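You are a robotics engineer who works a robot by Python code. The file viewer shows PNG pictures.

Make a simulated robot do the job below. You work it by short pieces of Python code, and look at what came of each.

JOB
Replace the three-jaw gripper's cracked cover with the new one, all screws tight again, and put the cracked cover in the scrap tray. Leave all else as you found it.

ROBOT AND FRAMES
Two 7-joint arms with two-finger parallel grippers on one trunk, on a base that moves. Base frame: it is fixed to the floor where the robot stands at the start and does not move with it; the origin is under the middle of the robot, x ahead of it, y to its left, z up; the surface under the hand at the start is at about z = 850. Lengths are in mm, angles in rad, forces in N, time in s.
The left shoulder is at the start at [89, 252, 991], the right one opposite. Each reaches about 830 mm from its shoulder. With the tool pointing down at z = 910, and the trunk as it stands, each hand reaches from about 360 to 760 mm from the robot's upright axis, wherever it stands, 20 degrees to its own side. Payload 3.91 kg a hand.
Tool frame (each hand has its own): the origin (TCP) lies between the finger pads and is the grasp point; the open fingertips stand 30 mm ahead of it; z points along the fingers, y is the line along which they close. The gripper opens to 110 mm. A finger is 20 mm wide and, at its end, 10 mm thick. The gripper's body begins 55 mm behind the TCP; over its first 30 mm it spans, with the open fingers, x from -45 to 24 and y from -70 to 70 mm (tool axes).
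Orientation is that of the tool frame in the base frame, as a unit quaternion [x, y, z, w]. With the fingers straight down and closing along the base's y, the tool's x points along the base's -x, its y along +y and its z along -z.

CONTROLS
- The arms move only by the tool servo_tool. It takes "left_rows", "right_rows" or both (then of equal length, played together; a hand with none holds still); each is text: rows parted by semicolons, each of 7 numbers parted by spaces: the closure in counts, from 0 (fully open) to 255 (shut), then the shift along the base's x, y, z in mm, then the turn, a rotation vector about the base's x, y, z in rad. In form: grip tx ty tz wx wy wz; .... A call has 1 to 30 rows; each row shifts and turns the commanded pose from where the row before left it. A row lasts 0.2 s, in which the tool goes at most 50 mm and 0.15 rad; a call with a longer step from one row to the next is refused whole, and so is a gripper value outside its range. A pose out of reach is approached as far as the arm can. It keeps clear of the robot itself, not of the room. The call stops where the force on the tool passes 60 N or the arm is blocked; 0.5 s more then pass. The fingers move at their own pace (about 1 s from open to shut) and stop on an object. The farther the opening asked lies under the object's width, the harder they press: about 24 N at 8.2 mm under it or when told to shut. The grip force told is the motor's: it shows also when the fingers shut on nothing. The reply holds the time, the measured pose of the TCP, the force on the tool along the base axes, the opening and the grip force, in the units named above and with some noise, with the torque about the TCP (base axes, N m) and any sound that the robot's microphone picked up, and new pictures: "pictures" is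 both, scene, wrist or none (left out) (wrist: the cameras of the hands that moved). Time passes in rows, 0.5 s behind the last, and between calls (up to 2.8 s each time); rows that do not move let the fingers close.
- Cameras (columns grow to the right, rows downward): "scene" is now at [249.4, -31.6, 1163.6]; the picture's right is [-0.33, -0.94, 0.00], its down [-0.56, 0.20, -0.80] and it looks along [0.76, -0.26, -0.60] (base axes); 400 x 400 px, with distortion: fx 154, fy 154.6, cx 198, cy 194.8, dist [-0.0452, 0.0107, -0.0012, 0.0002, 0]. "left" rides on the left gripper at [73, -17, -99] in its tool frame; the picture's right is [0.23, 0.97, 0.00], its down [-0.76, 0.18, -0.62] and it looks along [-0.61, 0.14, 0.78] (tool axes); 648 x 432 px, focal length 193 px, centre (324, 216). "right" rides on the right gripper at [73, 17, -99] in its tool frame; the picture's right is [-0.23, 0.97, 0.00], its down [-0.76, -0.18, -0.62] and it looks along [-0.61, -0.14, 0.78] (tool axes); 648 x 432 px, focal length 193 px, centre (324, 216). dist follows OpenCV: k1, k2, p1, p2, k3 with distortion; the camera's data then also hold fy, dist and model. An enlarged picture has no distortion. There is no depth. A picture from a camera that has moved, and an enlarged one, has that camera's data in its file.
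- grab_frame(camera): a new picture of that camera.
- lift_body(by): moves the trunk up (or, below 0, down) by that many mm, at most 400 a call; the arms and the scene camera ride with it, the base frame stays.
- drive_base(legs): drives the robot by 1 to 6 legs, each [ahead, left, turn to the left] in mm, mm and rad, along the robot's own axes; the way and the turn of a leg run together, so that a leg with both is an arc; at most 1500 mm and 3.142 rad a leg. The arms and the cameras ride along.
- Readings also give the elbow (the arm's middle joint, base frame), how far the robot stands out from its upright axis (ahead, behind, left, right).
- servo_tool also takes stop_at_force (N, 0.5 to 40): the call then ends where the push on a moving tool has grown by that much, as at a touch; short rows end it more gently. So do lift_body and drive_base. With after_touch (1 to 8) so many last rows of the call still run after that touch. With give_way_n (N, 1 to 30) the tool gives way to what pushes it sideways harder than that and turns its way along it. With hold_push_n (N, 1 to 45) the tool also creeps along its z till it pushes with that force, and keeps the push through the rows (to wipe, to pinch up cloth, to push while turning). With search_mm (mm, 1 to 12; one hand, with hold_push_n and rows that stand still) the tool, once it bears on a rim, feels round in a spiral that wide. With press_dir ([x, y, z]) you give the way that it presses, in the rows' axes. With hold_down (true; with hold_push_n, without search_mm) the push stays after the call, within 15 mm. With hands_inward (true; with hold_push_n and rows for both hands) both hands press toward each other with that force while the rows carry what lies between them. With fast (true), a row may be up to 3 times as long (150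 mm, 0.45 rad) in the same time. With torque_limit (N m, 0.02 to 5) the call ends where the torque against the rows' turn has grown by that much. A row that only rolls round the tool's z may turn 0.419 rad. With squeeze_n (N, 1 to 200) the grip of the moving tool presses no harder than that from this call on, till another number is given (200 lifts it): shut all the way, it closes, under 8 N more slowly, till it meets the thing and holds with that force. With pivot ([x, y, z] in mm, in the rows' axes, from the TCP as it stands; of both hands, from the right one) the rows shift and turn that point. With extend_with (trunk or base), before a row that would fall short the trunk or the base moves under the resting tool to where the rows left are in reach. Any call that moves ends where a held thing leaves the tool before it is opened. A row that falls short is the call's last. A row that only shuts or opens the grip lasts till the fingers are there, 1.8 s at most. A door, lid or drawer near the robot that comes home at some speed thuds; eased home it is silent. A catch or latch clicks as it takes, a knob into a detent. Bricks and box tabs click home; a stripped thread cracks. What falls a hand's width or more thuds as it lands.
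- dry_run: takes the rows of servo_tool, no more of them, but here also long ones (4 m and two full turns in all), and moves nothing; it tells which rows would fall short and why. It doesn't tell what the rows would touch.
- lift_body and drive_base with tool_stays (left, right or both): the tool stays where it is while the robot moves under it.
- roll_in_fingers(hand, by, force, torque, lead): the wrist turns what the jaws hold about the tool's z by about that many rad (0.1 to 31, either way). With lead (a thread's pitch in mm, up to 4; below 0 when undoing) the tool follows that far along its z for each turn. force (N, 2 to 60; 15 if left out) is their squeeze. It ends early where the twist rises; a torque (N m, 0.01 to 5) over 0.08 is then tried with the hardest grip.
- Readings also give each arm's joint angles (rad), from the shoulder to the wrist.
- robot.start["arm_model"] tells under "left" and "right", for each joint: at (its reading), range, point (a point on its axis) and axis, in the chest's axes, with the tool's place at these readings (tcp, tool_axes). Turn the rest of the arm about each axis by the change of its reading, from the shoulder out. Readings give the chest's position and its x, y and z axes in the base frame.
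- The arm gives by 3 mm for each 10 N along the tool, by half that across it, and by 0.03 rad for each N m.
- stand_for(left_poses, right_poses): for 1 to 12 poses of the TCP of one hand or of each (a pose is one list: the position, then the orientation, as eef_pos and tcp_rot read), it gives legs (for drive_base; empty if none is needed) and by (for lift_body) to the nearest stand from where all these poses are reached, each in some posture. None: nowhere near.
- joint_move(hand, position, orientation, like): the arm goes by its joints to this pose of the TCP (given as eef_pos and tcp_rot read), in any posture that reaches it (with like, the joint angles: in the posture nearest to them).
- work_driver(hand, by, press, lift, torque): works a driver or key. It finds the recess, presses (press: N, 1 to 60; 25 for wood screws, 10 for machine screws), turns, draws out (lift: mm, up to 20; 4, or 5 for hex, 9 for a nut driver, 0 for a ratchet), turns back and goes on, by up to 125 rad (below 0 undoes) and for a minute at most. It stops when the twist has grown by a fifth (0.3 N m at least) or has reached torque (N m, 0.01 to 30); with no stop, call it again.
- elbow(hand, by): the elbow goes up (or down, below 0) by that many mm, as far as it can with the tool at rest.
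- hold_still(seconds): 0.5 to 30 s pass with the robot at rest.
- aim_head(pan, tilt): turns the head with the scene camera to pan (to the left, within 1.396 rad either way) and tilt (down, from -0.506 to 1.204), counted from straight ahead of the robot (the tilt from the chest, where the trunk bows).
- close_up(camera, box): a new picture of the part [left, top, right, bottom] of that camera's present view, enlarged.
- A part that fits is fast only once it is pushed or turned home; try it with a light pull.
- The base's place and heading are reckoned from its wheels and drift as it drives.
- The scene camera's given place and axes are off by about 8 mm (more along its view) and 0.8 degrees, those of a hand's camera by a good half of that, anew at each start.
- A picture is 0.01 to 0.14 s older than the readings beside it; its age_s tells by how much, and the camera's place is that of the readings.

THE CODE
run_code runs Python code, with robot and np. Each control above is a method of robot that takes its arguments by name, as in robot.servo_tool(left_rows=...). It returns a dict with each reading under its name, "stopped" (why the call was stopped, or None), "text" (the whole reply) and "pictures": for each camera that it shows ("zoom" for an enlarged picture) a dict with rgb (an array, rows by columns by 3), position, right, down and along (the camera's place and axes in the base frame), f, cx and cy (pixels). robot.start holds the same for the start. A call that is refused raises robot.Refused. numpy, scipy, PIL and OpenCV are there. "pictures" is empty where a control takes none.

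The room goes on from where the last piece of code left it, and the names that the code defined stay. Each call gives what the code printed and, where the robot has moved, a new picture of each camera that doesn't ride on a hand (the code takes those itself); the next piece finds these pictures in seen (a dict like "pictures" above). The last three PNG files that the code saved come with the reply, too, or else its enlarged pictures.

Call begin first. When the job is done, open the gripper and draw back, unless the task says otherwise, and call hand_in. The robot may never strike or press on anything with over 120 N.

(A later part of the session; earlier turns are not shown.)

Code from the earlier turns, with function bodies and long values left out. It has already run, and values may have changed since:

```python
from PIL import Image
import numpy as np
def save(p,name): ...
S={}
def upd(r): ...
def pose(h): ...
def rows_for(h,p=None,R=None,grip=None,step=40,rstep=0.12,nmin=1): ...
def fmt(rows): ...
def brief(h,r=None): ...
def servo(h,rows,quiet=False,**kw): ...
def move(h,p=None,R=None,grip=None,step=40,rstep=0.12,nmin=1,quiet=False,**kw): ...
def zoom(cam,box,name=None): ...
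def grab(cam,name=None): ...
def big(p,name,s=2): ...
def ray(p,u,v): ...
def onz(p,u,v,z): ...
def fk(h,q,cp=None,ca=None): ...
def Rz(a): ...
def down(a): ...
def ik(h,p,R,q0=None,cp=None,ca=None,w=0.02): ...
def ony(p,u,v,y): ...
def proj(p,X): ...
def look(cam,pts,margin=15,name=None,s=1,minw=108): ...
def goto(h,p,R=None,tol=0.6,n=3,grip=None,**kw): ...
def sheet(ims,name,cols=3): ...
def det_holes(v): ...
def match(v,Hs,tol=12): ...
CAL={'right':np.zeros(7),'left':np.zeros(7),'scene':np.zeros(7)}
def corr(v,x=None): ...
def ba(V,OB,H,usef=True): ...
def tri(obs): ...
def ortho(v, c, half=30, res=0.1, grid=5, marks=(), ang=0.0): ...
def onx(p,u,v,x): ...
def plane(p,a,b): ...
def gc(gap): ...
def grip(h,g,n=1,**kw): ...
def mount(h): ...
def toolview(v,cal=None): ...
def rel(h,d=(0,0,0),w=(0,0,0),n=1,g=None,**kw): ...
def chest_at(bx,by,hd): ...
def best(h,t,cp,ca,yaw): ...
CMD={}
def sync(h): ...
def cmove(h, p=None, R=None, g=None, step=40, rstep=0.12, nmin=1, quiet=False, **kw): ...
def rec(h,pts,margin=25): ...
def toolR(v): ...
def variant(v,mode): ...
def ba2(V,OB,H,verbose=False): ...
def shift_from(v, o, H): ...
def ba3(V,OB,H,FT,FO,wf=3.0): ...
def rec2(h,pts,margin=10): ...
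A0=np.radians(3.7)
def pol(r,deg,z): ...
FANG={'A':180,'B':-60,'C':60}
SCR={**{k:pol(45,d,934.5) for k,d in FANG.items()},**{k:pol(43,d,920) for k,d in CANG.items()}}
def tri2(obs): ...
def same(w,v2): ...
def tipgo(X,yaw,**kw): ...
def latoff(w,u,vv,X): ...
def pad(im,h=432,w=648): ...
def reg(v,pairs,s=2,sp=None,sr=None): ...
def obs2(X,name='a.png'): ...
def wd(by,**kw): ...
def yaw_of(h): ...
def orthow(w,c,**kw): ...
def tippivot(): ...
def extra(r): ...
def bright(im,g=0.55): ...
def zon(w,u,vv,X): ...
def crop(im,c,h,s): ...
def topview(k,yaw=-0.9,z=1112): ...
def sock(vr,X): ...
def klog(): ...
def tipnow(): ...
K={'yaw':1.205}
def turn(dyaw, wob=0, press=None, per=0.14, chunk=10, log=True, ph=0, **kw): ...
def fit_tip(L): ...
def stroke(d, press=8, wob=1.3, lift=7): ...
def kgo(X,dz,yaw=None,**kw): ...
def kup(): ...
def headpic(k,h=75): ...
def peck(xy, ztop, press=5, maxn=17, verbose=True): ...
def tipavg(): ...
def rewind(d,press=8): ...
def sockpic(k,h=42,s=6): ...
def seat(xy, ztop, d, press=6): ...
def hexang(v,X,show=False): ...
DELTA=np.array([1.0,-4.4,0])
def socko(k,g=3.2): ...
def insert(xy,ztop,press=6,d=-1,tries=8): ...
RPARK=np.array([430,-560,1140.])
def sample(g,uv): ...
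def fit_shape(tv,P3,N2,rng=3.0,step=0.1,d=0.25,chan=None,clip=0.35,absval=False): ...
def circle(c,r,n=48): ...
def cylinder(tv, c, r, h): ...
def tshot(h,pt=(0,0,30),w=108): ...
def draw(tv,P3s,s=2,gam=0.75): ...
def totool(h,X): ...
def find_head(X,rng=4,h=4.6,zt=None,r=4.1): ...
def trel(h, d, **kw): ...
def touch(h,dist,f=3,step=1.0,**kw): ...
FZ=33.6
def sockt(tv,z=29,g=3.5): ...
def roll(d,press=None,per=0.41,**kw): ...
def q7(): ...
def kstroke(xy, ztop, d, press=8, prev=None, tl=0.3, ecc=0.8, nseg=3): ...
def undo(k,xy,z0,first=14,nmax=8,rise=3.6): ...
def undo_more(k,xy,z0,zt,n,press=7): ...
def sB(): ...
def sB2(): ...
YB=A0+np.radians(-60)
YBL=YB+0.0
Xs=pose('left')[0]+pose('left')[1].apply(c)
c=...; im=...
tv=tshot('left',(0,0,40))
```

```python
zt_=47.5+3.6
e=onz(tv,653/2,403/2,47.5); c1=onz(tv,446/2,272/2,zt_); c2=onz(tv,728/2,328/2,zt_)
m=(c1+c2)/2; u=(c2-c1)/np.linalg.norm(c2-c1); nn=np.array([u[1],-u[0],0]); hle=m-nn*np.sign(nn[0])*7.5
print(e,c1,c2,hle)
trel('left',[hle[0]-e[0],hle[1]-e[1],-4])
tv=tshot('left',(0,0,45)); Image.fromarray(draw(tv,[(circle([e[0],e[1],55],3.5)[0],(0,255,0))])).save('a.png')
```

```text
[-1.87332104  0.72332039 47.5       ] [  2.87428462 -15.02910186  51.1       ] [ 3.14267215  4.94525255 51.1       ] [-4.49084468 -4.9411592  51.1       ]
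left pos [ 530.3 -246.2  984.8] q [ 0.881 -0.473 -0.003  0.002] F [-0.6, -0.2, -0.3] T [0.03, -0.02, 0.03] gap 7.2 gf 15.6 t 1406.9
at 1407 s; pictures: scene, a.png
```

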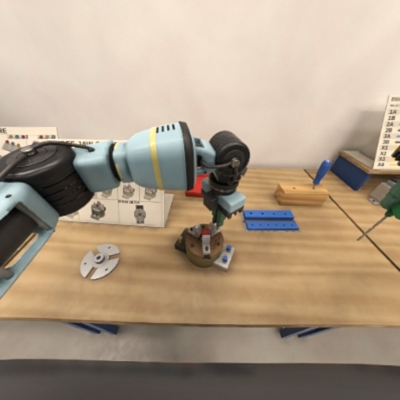

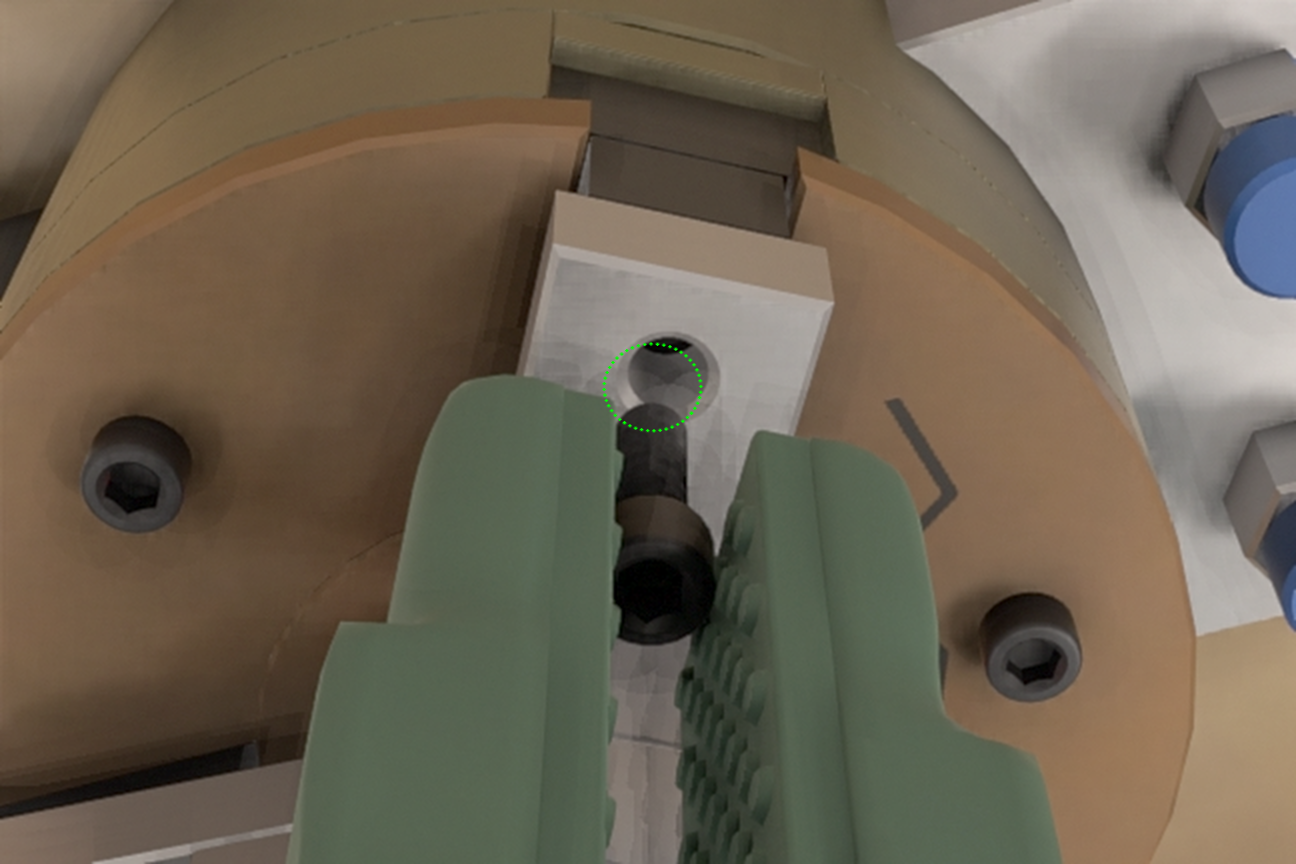

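```python
import inspect
print(CAL, FZ)
r=robot.hold_still(seconds=0.5); print(r['text'])
```

```text
{'right': array([-3.70182651,  1.69864133,  0.6793403 ,  0.01465713, -0.0039354 ,  0.02244921,  0.        ]), 'left': array([-0.87816049, -3.87281157,  1.03607229,  0.00903684, -0.00364857,  0.00210967,  0.        ]), 'scene': array([0., 0., 0., 0., 0., 0., 0.])} 33.6
time_s: 1407.4
left_eef_pos: [530.4, -246.3, 984.7]
left_tcp_rot: [0.881, -0.473, -0.003, 0.002]
left_wrist_force: [0.3, 0.8, -0.7]
left_mean force: [-0.27, -0.22, -0.04]
left_ft_torque: [-0.01, -0.02, 0.04]
left_finger_gap: 7.2
left_finger_force: 14.8
left_joint angles: [2.14, 0.07, -1.58, 1.442, -1.466, 1.583, 0.407]
left_elbow: [445.8, 52.4, 1170.6]
right_eef_pos: [431.8, -559.0, 1142.3]
right_tcp_rot: [0.296, 0.955, 0.0, 0.0]
right_wrist_force: [0.2, 0.0, -0.8]
right_mean force: [-0.14, -0.44, -0.78]
right_ft_torque: [-0.01, 0.0, -0.02]
right_finger_gap: 21.2
right_finger_force: 24.4
right_joint angles: [2.606, 1.229, -1.604, 1.988, -1.176, 1.941, -1.726]
right_elbow: [217.4, -744.0, 1209.9]
trunk travel left (down, up): [-398.0, 116.0]
robot x, y, heading: [47.6, -183.9, -0.016]
stands out: [567.0, 291.0, 316.0, 624.0]
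chest position: [92.0, -187.8, 1143.9]
chest axes: [[0.8918, -0.0156, -0.4521], [0.0175, 0.9998, 0.0], [0.4521, -0.0079, 0.8919]]
head pan, tilt: [0.002, 0.7]
at 1407 s; pictures: scene
```

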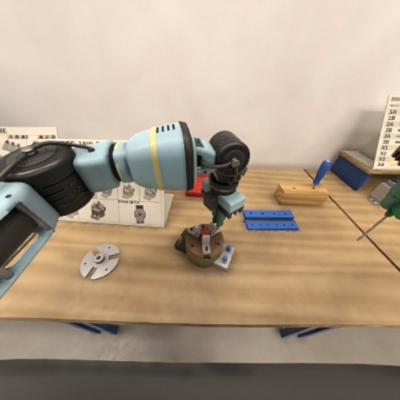

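```python
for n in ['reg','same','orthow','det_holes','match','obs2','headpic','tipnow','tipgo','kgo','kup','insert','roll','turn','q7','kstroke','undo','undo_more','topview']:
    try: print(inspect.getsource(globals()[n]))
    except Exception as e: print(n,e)
tv=tshot('left',(0,0,45))
hz=984.7-930+(FZ-33.6)
draw(tv,[(circle((-1.9,0.7,47.5),2.5),(255,0,0)),(circle((-1.9,0.7,55),2.75),(0,255,0))]).save('a.png')
```

```text
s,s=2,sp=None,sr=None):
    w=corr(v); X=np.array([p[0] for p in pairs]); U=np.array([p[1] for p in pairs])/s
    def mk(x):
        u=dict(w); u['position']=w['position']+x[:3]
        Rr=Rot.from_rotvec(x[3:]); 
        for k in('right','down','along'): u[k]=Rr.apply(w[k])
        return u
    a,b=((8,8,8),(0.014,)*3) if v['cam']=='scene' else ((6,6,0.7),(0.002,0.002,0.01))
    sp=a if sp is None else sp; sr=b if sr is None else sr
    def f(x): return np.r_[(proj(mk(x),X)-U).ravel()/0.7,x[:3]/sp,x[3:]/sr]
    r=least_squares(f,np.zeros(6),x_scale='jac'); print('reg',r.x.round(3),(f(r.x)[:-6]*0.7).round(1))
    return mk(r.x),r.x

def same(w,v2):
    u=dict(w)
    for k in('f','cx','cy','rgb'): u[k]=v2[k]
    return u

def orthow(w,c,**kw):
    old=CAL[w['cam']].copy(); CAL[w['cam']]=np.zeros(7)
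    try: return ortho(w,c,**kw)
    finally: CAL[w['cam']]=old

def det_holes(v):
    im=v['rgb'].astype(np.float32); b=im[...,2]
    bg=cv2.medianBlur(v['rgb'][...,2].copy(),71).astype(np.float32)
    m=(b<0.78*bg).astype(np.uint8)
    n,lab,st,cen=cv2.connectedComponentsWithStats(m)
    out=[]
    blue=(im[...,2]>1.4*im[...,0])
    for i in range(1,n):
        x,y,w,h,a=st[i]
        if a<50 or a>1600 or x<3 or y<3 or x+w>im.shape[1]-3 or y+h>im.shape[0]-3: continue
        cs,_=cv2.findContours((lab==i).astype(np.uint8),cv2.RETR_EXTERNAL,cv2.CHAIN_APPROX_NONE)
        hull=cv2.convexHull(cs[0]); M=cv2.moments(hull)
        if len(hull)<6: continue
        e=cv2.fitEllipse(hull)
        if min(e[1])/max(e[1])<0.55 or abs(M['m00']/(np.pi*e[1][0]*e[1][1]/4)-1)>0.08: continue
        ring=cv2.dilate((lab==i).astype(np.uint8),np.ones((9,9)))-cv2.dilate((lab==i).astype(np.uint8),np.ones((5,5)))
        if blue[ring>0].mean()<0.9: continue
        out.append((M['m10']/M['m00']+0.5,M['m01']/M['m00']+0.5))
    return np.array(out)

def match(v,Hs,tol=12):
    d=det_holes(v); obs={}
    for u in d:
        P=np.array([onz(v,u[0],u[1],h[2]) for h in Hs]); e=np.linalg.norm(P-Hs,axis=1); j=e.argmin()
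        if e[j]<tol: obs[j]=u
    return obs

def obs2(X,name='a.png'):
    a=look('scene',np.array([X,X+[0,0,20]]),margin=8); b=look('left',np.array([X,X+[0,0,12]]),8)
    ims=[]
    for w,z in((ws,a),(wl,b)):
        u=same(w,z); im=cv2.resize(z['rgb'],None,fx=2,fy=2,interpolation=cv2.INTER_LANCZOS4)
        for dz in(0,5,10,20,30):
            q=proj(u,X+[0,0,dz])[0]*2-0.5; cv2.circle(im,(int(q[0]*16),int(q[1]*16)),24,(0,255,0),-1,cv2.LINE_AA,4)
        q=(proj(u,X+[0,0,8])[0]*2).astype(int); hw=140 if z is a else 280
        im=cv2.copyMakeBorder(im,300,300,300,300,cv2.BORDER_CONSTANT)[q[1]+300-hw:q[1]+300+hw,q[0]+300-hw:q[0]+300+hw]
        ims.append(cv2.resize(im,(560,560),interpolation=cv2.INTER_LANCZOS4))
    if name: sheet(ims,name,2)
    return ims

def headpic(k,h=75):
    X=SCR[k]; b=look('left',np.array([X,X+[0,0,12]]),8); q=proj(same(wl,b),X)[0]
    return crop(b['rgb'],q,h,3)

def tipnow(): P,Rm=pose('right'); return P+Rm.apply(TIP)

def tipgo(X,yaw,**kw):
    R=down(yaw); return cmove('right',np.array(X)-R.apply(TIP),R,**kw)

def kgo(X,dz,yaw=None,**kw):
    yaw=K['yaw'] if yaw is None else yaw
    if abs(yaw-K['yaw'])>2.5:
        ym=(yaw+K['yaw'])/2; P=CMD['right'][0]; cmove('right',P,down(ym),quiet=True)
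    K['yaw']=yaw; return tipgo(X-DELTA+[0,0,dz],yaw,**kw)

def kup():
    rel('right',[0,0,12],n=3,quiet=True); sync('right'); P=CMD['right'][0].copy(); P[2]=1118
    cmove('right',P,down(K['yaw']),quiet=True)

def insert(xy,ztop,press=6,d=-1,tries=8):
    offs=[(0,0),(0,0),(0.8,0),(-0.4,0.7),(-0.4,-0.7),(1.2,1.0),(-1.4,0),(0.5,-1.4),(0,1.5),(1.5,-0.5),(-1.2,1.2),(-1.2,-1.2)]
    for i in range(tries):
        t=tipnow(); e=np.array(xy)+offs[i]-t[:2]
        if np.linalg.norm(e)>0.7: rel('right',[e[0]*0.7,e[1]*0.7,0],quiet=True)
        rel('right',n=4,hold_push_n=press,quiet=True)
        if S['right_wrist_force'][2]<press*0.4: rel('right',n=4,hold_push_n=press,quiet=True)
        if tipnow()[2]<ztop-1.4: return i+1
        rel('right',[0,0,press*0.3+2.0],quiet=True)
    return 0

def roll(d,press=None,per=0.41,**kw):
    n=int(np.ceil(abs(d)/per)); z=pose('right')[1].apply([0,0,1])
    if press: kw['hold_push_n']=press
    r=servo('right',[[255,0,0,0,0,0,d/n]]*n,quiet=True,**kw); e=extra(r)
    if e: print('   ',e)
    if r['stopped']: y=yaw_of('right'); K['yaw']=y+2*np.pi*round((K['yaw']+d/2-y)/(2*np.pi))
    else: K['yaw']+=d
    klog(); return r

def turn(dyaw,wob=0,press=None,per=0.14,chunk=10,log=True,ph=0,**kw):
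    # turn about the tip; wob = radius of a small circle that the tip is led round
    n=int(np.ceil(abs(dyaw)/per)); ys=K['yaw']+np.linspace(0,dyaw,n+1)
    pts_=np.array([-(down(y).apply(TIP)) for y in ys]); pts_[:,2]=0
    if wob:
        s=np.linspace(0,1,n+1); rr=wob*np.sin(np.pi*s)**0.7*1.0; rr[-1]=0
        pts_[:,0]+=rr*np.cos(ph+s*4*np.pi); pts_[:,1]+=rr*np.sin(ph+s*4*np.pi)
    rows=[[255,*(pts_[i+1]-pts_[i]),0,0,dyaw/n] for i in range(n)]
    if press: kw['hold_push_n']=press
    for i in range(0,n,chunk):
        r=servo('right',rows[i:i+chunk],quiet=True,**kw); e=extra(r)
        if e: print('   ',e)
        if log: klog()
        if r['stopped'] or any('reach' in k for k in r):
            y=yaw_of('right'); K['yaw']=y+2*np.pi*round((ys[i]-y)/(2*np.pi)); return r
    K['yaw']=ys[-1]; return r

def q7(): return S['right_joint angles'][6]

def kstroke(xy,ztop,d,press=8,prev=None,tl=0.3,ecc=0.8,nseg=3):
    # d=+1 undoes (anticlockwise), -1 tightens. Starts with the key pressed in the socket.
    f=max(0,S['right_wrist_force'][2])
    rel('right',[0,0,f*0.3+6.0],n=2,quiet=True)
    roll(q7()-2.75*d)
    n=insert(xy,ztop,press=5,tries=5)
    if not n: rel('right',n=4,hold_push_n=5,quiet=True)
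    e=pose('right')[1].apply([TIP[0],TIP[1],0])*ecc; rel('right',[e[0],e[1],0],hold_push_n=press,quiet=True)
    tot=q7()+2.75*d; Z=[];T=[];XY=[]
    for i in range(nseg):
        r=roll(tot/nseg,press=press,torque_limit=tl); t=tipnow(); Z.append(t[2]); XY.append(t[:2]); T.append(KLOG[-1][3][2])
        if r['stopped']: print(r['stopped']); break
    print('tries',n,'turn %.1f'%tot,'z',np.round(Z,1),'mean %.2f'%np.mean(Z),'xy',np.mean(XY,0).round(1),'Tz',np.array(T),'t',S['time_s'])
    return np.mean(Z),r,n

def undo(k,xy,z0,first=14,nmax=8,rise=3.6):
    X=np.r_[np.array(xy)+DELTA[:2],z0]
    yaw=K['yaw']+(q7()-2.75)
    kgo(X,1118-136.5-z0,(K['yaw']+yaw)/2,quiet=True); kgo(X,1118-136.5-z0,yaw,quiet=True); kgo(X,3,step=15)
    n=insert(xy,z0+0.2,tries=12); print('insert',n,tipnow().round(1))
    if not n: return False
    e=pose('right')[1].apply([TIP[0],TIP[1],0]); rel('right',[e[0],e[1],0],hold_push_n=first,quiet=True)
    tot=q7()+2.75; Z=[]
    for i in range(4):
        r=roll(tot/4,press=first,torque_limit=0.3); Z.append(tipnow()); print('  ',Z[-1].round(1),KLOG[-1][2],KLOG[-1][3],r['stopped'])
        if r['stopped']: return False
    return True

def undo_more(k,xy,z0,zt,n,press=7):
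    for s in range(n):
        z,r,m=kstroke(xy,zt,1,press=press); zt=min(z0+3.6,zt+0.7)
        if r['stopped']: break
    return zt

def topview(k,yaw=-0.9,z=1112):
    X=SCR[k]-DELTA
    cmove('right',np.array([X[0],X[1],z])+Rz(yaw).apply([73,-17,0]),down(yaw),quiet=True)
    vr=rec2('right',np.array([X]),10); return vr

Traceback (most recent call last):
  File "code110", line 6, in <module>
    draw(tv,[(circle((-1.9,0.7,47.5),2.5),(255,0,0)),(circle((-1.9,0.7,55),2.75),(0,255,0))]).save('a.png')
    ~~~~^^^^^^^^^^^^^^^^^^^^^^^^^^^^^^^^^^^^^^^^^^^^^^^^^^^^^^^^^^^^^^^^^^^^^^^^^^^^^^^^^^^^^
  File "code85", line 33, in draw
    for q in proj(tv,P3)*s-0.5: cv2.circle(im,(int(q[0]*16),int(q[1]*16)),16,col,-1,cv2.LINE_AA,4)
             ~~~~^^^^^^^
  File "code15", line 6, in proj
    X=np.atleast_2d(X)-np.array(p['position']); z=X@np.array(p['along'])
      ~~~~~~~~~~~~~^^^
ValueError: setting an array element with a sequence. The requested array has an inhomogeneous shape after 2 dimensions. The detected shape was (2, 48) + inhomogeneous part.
at 1407 s; pictures: 1700_zoom.png
```

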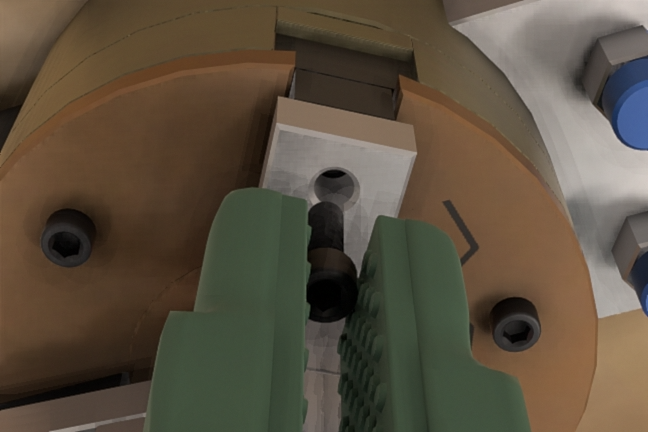

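```python
trel('left',[1.1,0.8,4],n=2)
tv=tshot('left',(0,0,45))
zt=pose('left')[0][2]-930+0.3
print(zt)
im=draw(tv,[(circle((-1.9,0.7,47.5),2.5)[0],(255,0,0)),(circle((-1.9,0.7,zt),2.75)[0],(0,255,0))])
Image.fromarray(im).save('a.png')
```

```text
left pos [ 529.5 -247.   979.4] q [ 0.881 -0.473 -0.003  0.002] F [0.3, 0.3, 0.3] T [0.01, 0.0, 0.02] gap 7.2 gf 15.6 t 1408.0 
49.699999999999974
at 1408 s; pictures: scene, a.png
```

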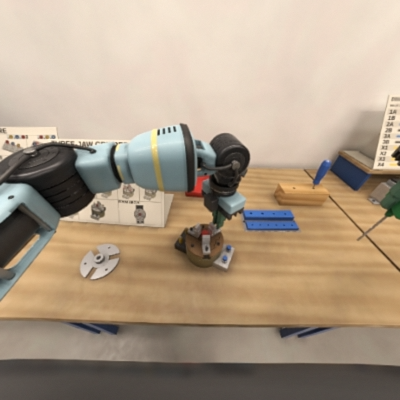

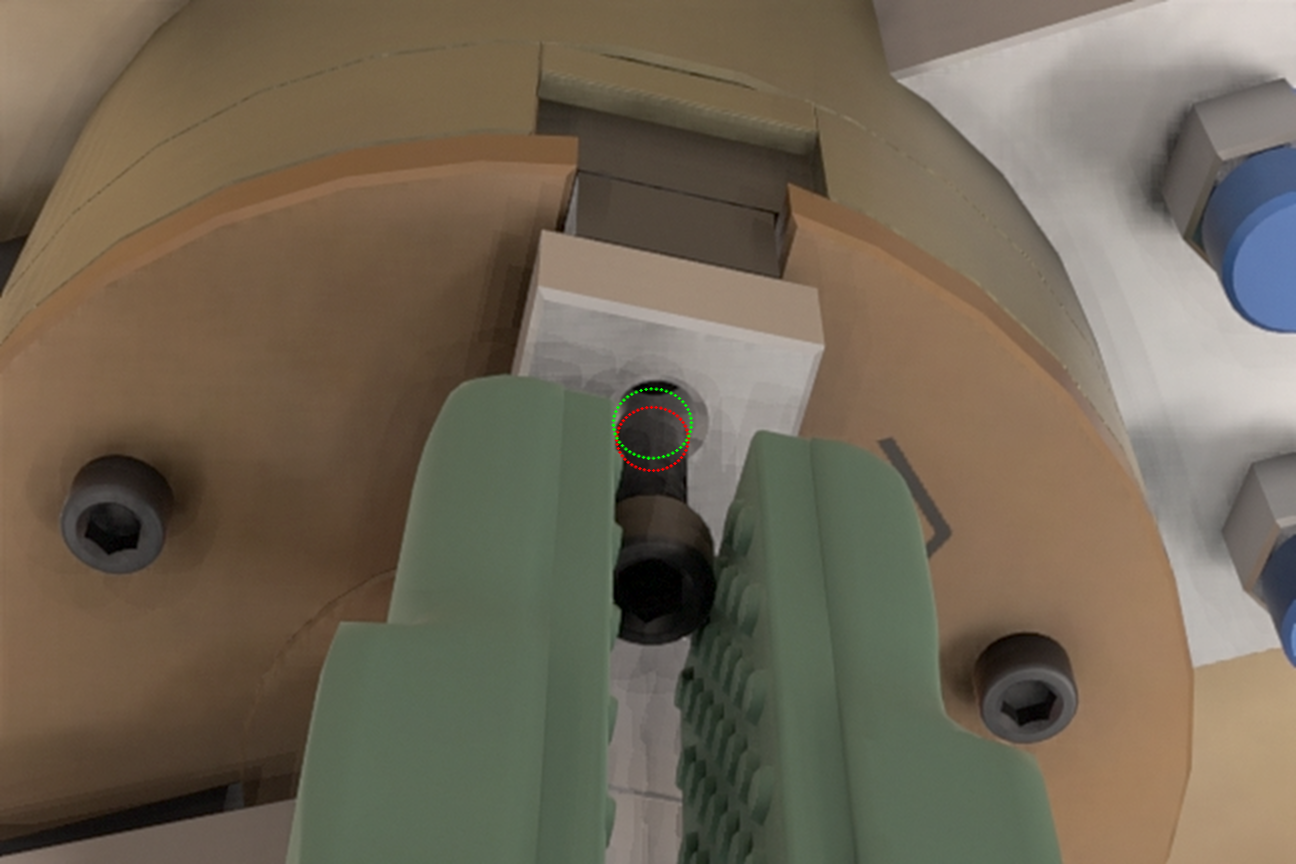

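```python
trel('left',[0,0.3,0])
r=touch('left',8,f=3,step=1.0); print(extra(r))
tv=tshot('left',(0,0,45)); big(tv,'a.png',2)
```

```text
left pos [ 529.5 -246.9  979.5] q [ 0.881 -0.473 -0.003  0.002] F [-0.2, -0.1, 0.2] T [0.01, -0.02, -0.02] gap 7.2 gf 15.4 t 1408.3 
left pos [ 529.1 -246.5  972.9] q [ 0.881 -0.473 -0.003  0.001] F [-0.2, -1.0, 0.4] T [0.01, -0.01, 0.01] gap 7.2 gf 15.6 t 1410.1 
{}
at 1410 s; pictures: scene, a.png
```

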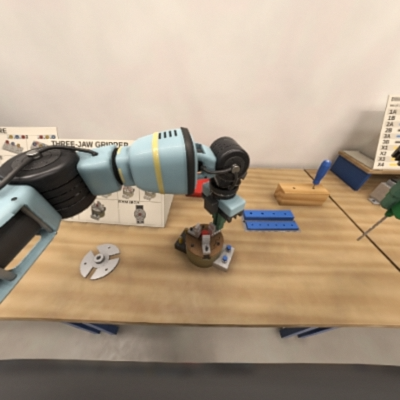

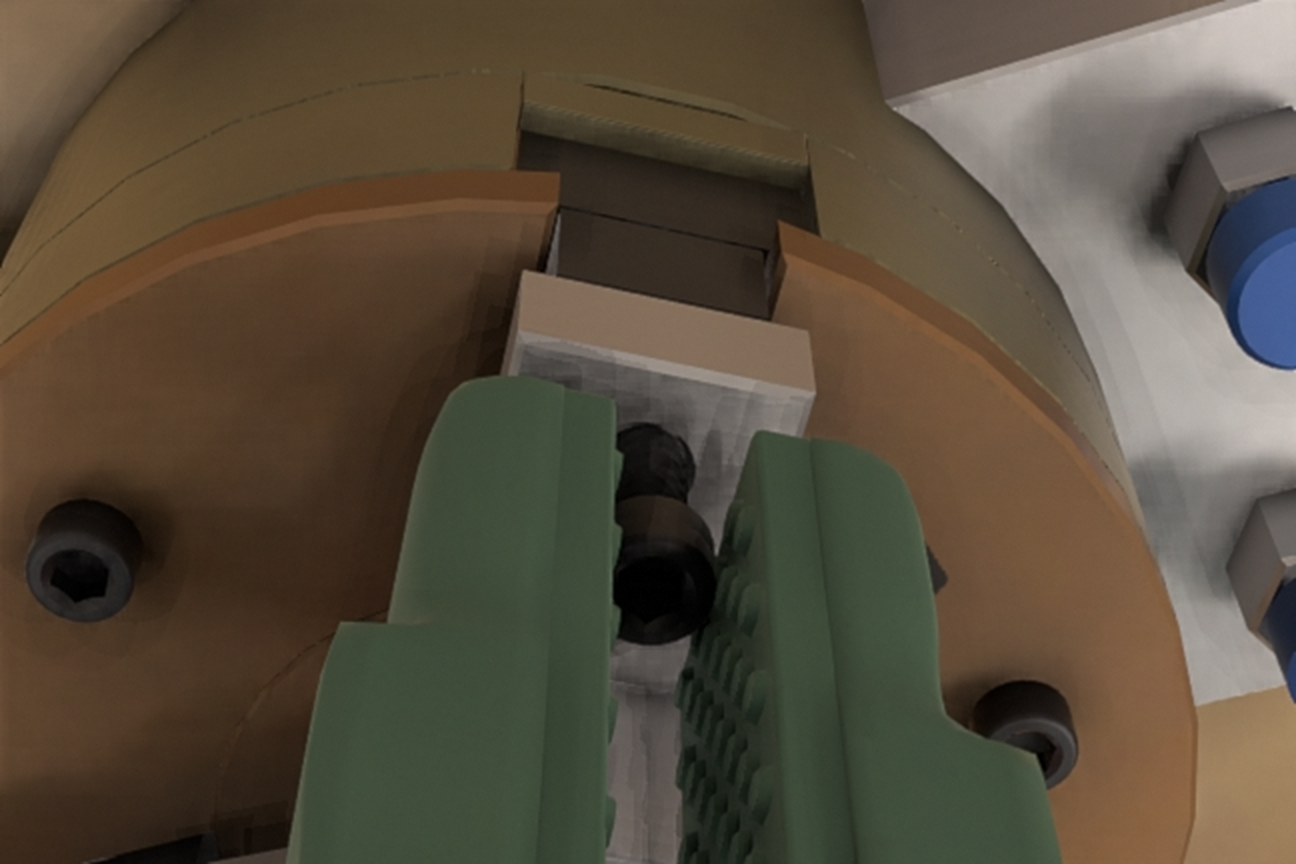

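```python
r=touch('left',8,f=2.5,step=0.8); print(extra(r))
tv=tshot('left',(0,0,45)); a=tv['rgb']
grip('left',gc(16),2)
tv=tshot('left',(0,0,45)); sheet([bright(a,0.75),bright(tv['rgb'],0.75)],'a.png',2)
```

```text
left pos [ 529.  -246.2  966.6] q [ 0.881 -0.473 -0.004  0.002] F [-1.0, 0.6, 0.1] T [0.04, 0.0, 0.02] gap 7.2 gf 15.4 t 1412.4 STOP:stopped in row 9 (left hand): the force on the tool changed by as much as was asked; the commanded pose now lies on the row's line, as far along as the tool got
{'stopped in row 9 (left hand)': "the force on the tool changed by as much as was asked; the commanded pose now lies on the row's line, as far along as the tool got"}
left pos [ 529.7 -247.6  966.4] q [ 0.881 -0.473 -0.004  0.002] F [-0.3, 0.5, 0.1] T [-0.02, -0.01, 0.0] gap 16.4 gf 0.1 t 1413.2
at 1413 s; pictures: scene, a.png
```

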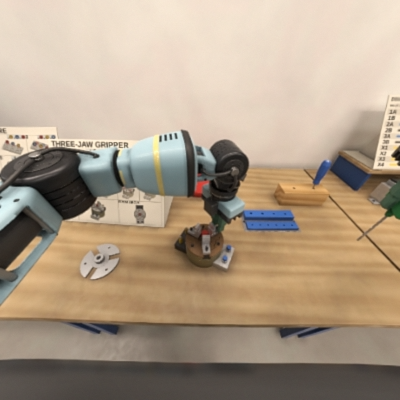

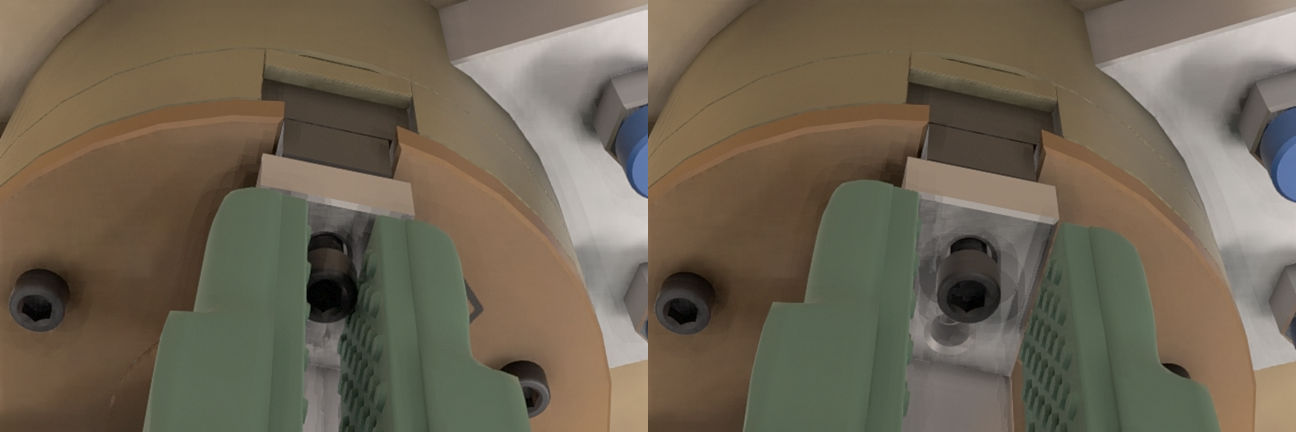

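```python
rel('left',[0,0,8],n=2,quiet=True)
grip('left',gc(34),2,quiet=True)
trel('left',[-16.9,0.7,0],n=3)
r=touch('left',pose('left')[0][2]-958.5,f=3,step=2.0); print(extra(r))
tv=tshot('left',(5,0,30),w=162); big(tv,'a.png',2)
```

```text
left pos [ 517.8 -233.4  974.2] q [ 0.8815 -0.4722  0.002  -0.001 ] F [-0.9, 0.4, -0.1] T [0.02, -0.01, 0.0] gap 34.4 gf 0.1 t 1415.6 
left pos [ 519.5 -233.   957.8] q [ 0.8815 -0.4722  0.     -0.001 ] F [-0.2, 0.7, -0.2] T [0.01, -0.03, -0.03] gap 34.4 gf 0.1 t 1417.6 
{}
at 1418 s; pictures: scene, a.png
```

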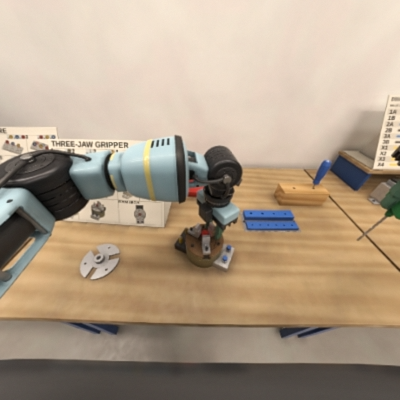

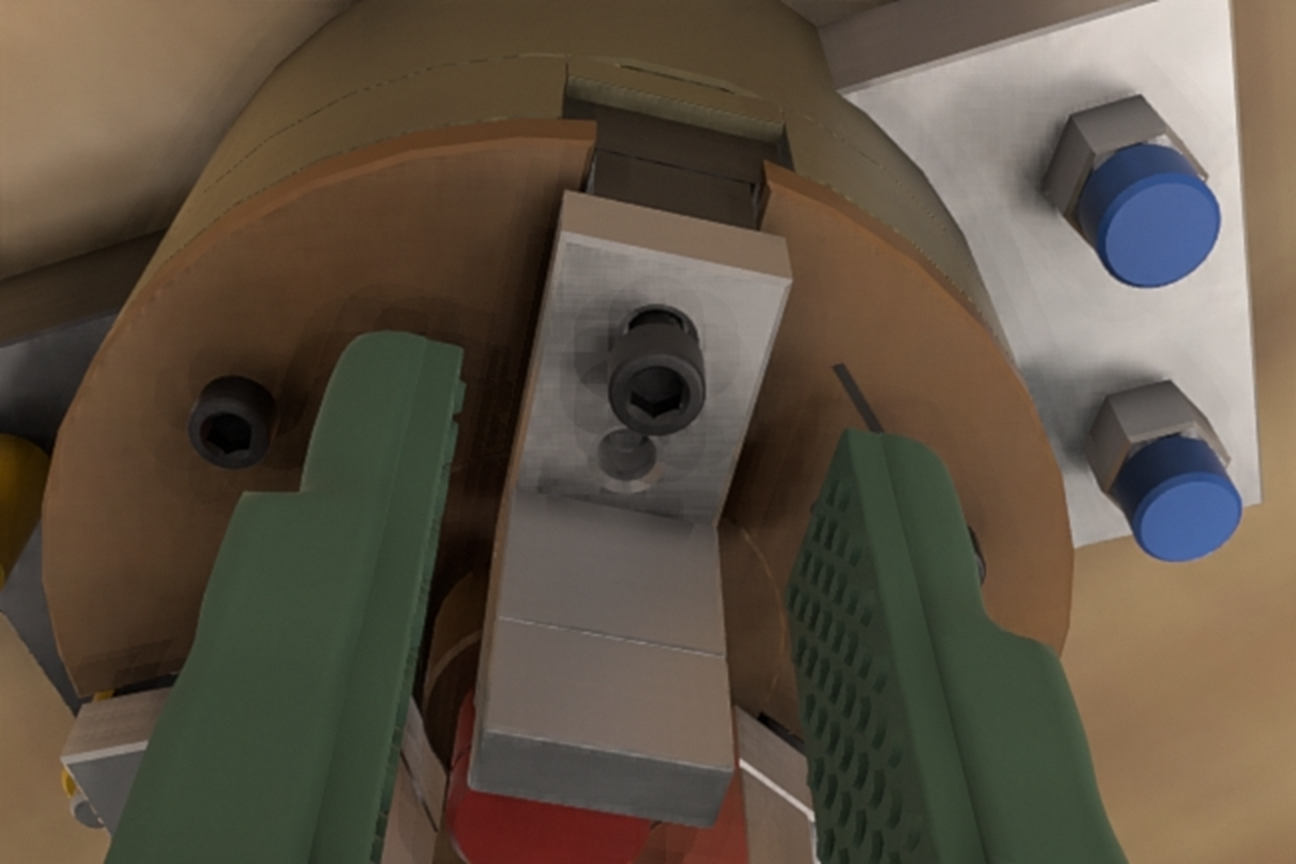

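```python
def T(u,v,z,s=2,t=None): return onz(tv if t is None else t,u/s,v/s,z).round(2)
zt=27.8
for nm,u in dict(oL=(560,233),oR=(792,281),iL=(512,487),iR=(718,525),pin=(627,458)).items(): print(nm,T(*u,zt))
for nm,u in dict(bL=(565,191),bR=(786,238)).items(): print(nm,[T(*u,zt+d) for d in (6,8,10,12)])
for nm,u in dict(tL=(483,729),tR=(733,771),tiL=(469,783),tiR=(713,826)).items(): print(nm,T(*u,zt-34))
print('head',T(657,392,zt-8.3))
```

```text
oL [ 23.18 -11.77  27.8 ]
oR [23.45  8.41 27.8 ]
iL [ -2.33 -11.14  27.8 ]
iR [-2.07  8.79 27.8 ]
pin [ 3.18 -1.35 27.8 ]
bL [array([ 24.46, -11.8 ,  33.8 ]), array([ 23.67, -11.71,  35.8 ]), array([ 22.88, -11.61,  37.8 ]), array([ 22.09, -11.51,  39.8 ])]
bR [array([24.68,  8.01, 33.8 ]), array([23.9 ,  8.42, 35.8 ]), array([23.11,  8.82, 37.8 ]), array([22.33,  9.23, 39.8 ])]
tL [ -2.82 -11.28  -6.2 ]
tR [-2.67  8.54 -6.2 ]
tiL [ -8.63 -11.39  -6.2 ]
tiR [-8.83  8.58 -6.2 ]
head [14.85 -1.49 19.5 ]
at 1418 s; pictures: none, as the robot has not moved
```

```python
trel('left',[0,-1.4,0])
FREC={}
def fshot(): return tshot('left',(5,0,30),w=162)
grip('left',255,2,squeeze_n=20); 
tv0=fshot(); FREC['B']=dict(pose=pose('left'),tv=tv0)
r=rel('left',[0,0,6],n=6,stop_at_force=8); print(extra(r))
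tv=fshot(); FREC['B']['up6']=(pose('left'),tv)
sheet([bright(tv0['rgb'],0.75),bright(tv['rgb'],0.75)],'a.png',2)
```

```text
left pos [ 521.6 -232.3  958.3] q [ 0.8815 -0.4722  0.     -0.001 ] F [0.8, 0.2, 0.1] T [-0.03, 0.01, 0.0] gap 34.4 gf 0.1 t 1418.2 
left pos [ 521.6 -232.3  958.2] q [ 0.8815 -0.4722  0.     -0.001 ] F [-0.9, 0.9, 0.1] T [-0.02, -0.02, -0.02] gap 19.8 gf 19.6 t 1419.3 
left pos [ 520.8 -232.2  962.7] q [ 0.8815 -0.4722  0.     -0.001 ] F [-1.0, 0.6, -2.7] T [0.03, -0.03, -0.02] gap 19.8 gf 19.0 t 1420.7 
{}
at 1421 s; pictures: scene, a.png
```

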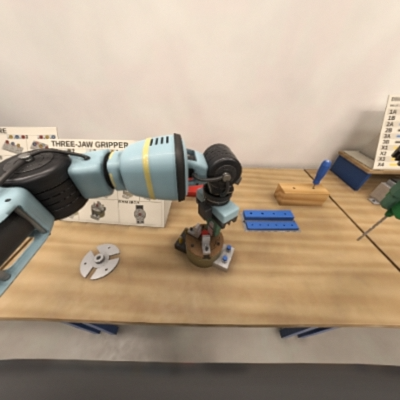

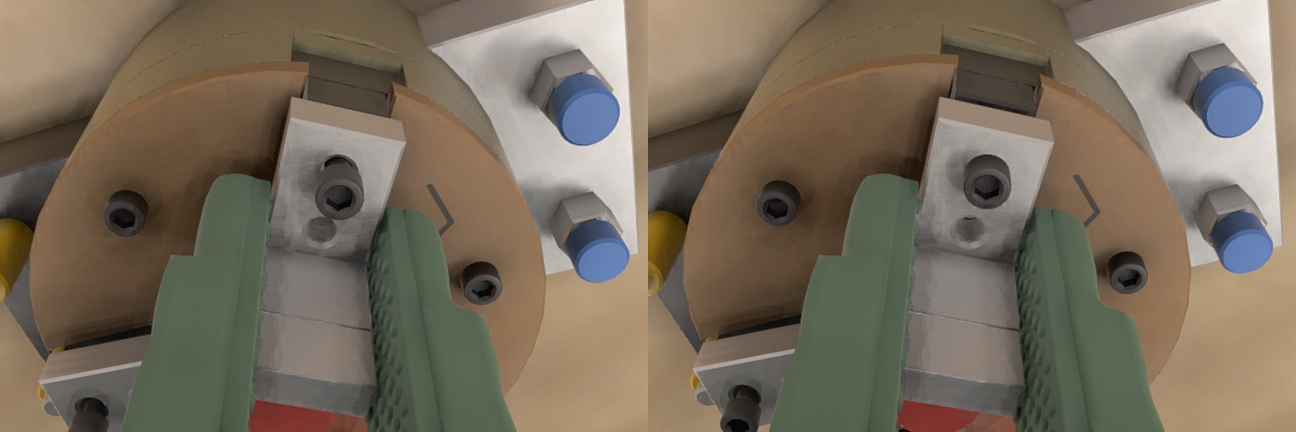

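```python
r=rel('left',[0,0,6],n=6,stop_at_force=8); print(extra(r))
tv0=fshot(); FREC['B']['up12']=(pose('left'),tv0)
r=rel('left',[0,0,14],n=7,stop_at_force=8); print(extra(r))
tv=fshot(); FREC['B']['up26']=(pose('left'),tv)
sheet([bright(tv0['rgb'],0.75),bright(tv['rgb'],0.75)],'a.png',2)
z=look('scene',np.array([pol(45,-60,915),pol(25,-60,990)]),12,'b.png',2)
```

```text
left pos [ 519.6 -231.   970. ] q [ 0.8815 -0.4722  0.     -0.001 ] F [0.3, -0.1, -1.2] T [-0.03, -0.01, -0.01] gap 19.8 gf 19.0 t 1422.1 
{}
left pos [ 520.1 -232.9  984.8] q [ 0.8815 -0.4722  0.     -0.001 ] F [0.4, -0.1, -0.2] T [-0.03, -0.05, -0.04] gap 19.8 gf 19.3 t 1423.9 
{}
at 1424 s; pictures: scene, a.png, b.png
```

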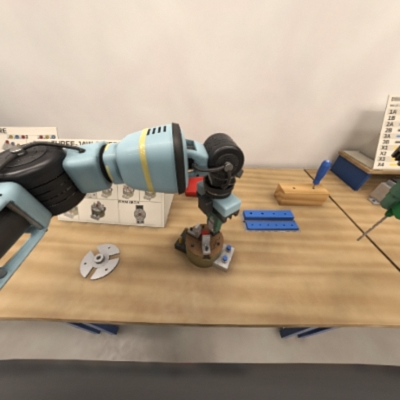

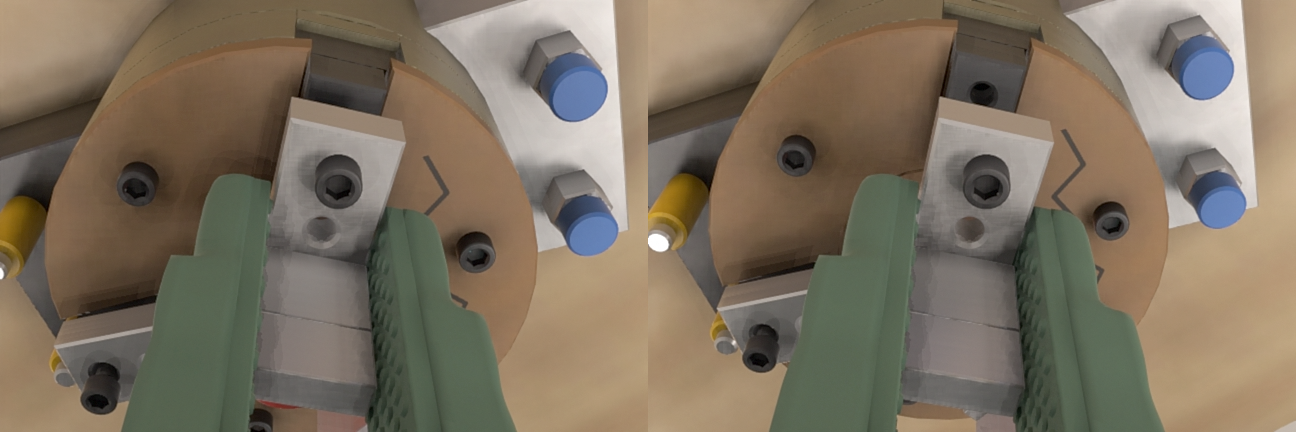

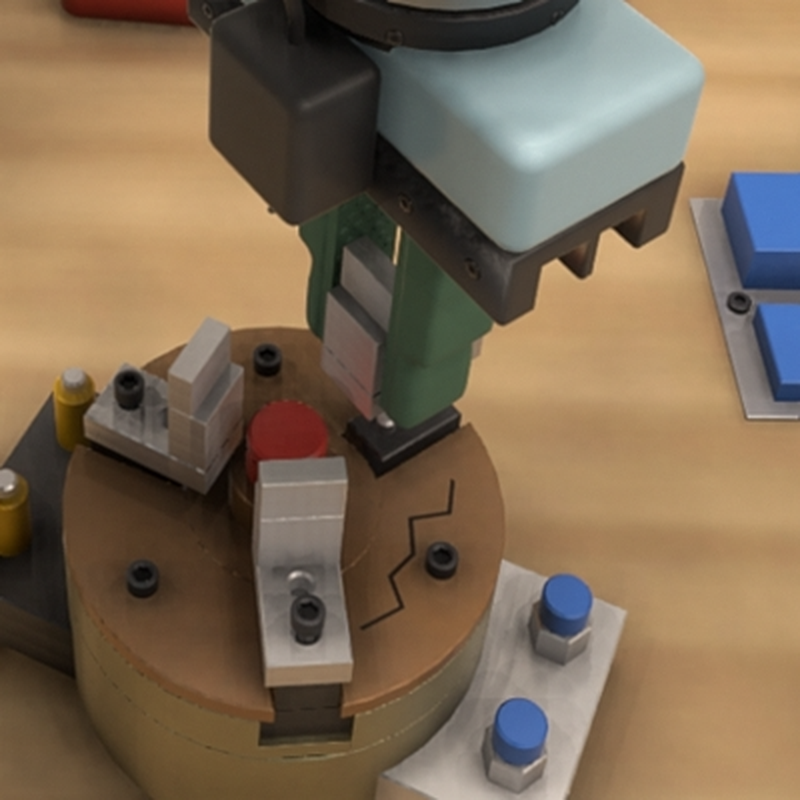

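```python
sync('left'); P=CMD['left'][0].copy(); P[2]=1030
cmove('left',P,quiet=True,step=20)
SPOT={'B':(530,-40),'C':(470,-40),'A':(410,-40)}; YS=np.pi/2
cmove('left',[*SPOT['B'],1030],down(YS),step=25,quiet=True)
cmove('left',[*SPOT['B'],905],step=25)
tv0=fshot()
r=touch('left',24,f=3,step=1.0); print(extra(r))
tv=fshot(); sheet([bright(tv0['rgb'],0.75),bright(tv['rgb'],0.75)],'a.png',2)
```

```text
left pos [529.4 -42.3 905.8] q [-0.7051  0.7091  0.001  -0.001 ] F [0.7, 0.1, -0.5] T [0.01, 0.0, 0.02] gap 19.8 gf 19.1 t 1428.4 
left pos [530.9 -39.  885.9] q [-0.7041  0.7101  0.001  -0.001 ] F [0.6, 0.0, -0.7] T [-0.03, 0.01, -0.01] gap 19.8 gf 19.1 t 1433.4 STOP:stopped in row 22 (left hand): the force on the tool changed by as much as was asked; the commanded pose now lies on the row's line, as far along as the tool got
{'stopped in row 22 (left hand)': "the force on the tool changed by as much as was asked; the commanded pose now lies on the row's line, as far along as the tool got"}
at 1433 s; pictures: scene, a.png
```

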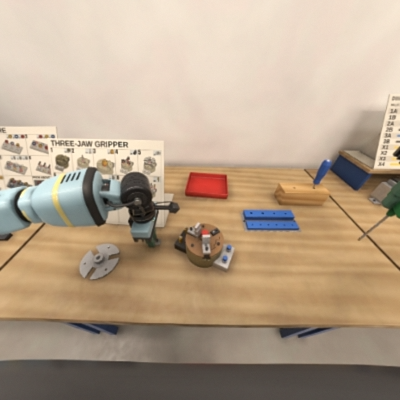

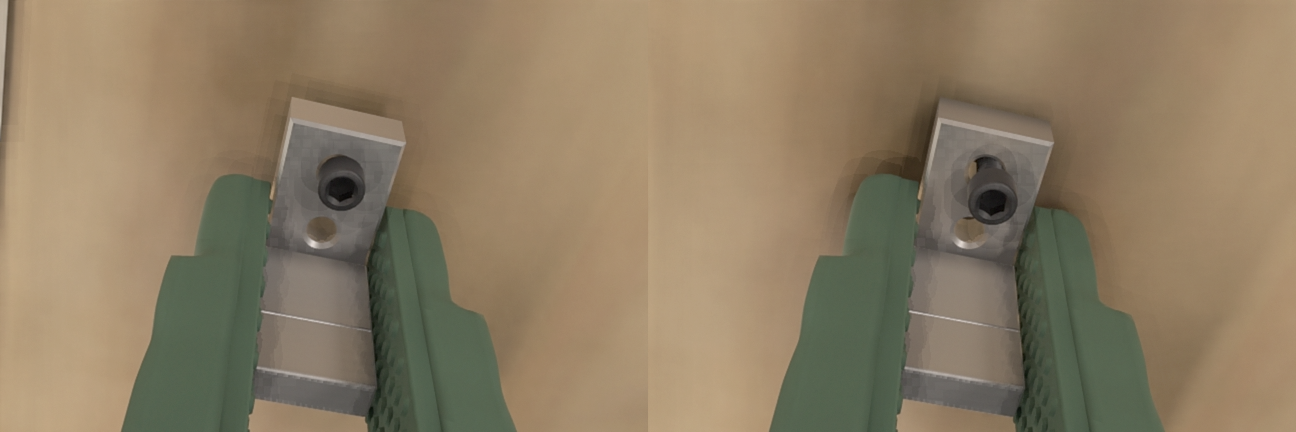

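```python
rel('left',n=4,hold_push_n=2)
FREC['B']['table']=pose('left')
grip('left',gc(34),3)
tv0=fshot()
rel('left',[0,0,60],n=6)
tv=tshot('left',(5,0,80),w=162); sheet([bright(tv0['rgb'],0.75),bright(tv['rgb'],0.75)],'a.png',2)
z=look('scene',np.array([[530,-40,850],[530,-70,900]]),12,'b.png',1)
```

```text
left pos [530.9 -39.  885.9] q [-0.7051  0.7091  0.001  -0.001 ] F [-0.5, 0.1, 2.7] T [0.02, -0.01, -0.03] gap 19.8 gf 18.9 t 1434.3 
left pos [530.5 -38.5 884.4] q [-0.7051  0.7091  0.002  -0.002 ] F [0.2, 0.2, 0.1] T [0.02, 0.0, -0.02] gap 34.7 gf 0.1 t 1435.3 
left pos [530.6 -38.4 944.4] q [-0.7051  0.7091  0.001  -0.001 ] F [0.7, 0.2, 0.8] T [0.02, 0.04, -0.03] gap 34.7 gf 0.2 t 1436.9
at 1437 s; pictures: scene, a.png, b.png
```

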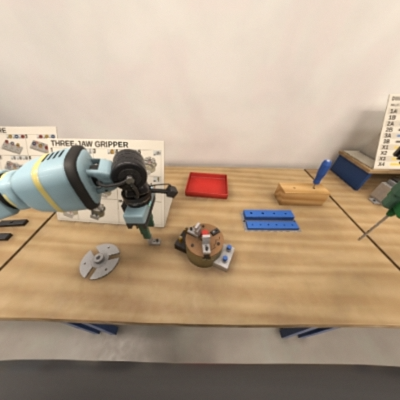

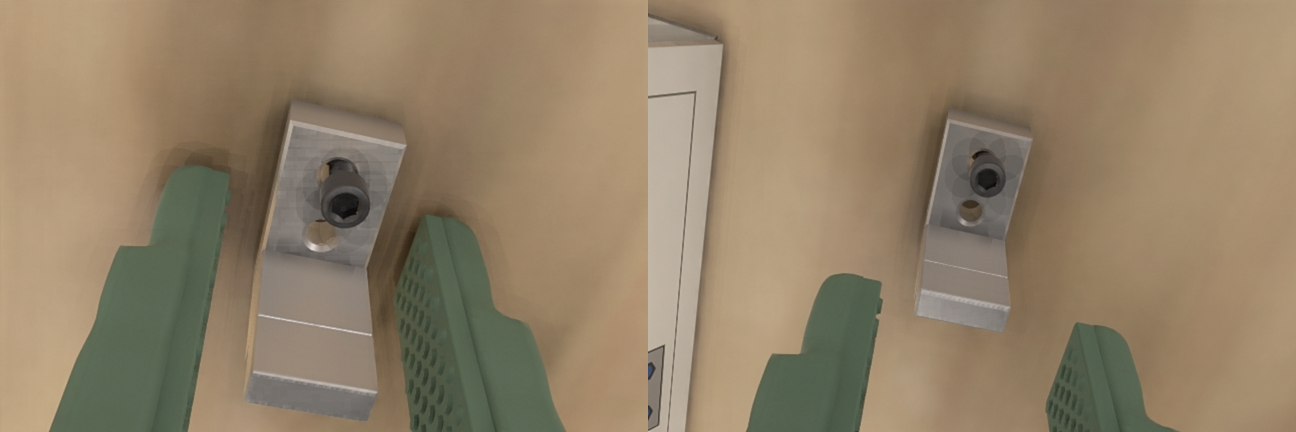

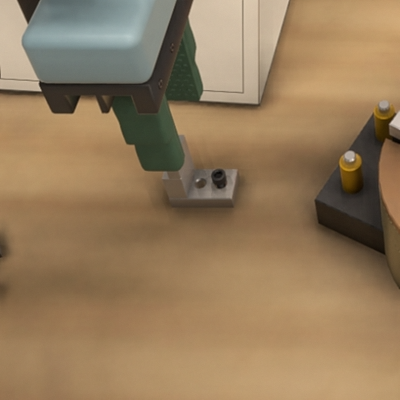

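```python
def seg(a,b,nrm,n=12):
    P=np.linspace(a,b,n); return P,np.tile(np.array(nrm,float),(n,1))
def finger_pts(zt):
    # tool frame, x=0 at r=30, zt = base top
    L=[seg([23.3,-9,zt+8.5],[23.3,9,zt+8.5],[1,0]),seg([23.3,-9,zt+0.3],[23.3,9,zt+0.3],[1,0]),
       seg([22,10,zt],[8,10,zt],[0,1]),seg([22,-10,zt+0.3],[8,-10,zt+0.3],[0,-1]),
       seg([-2.7,-9,zt-34],[-2.7,9,zt-34],[1,0]),seg([-8.8,-9,zt-34],[-8.8,9,zt-34],[-1,0]),
       seg([-2.7,10,zt-32],[-2.7,10,zt-4],[0,1]),seg([-2.7,-10,zt-32],[-2.7,-10,zt-4],[0,-1])]
    return np.vstack([l[0] for l in L]),np.vstack([l[1] for l in L])
def fit_finger(zt,rng=4,c0=(0,0)):
    tv=tshot('left',(5,0,zt),w=162); P,N=finger_pts(zt); P=P+[*c0,0]
    d,s=fit_shape(tv,P,N,rng,absval=True); print('finger offset',(d+c0).round(2),s)
    return d+c0,tv,draw(tv,[(P+[*d,0],(255,0,255))])
def yawF(k): 
    y=A0+np.radians(FANG[k])+np.pi
    return (y+1.1)%(2*np.pi)-1.1
print({k:yawF(k) for k in 'ABC'})
sync('left'); cmove('left',[530,-40,1030],quiet=True)
X=pol(30,60,1030)-DELTA
cmove('left',X,down(yawF('C')),step=25,quiet=True); X[2]=985; cmove('left',X,step=15)
d,tv,im=fit_finger(pose('left')[0][2]-930); Image.fromarray(im).save('a.png')
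```

```text
{'A': np.float64(0.06457718232378928), 'B': np.float64(2.1589722847169854), 'C': np.float64(4.253367387110181)}
left pos [ 516.4 -181.4  984.9] q [ 0.8473  0.5312 -0.002  -0.001 ] F [0.3, -0.7, -1.1] T [0.03, 0.0, 0.01] gap 34.7 gf 0.1 t 1444.0 
finger offset [-1.75 -0.25] 0.134
at 1444 s; pictures: scene, a.png
```

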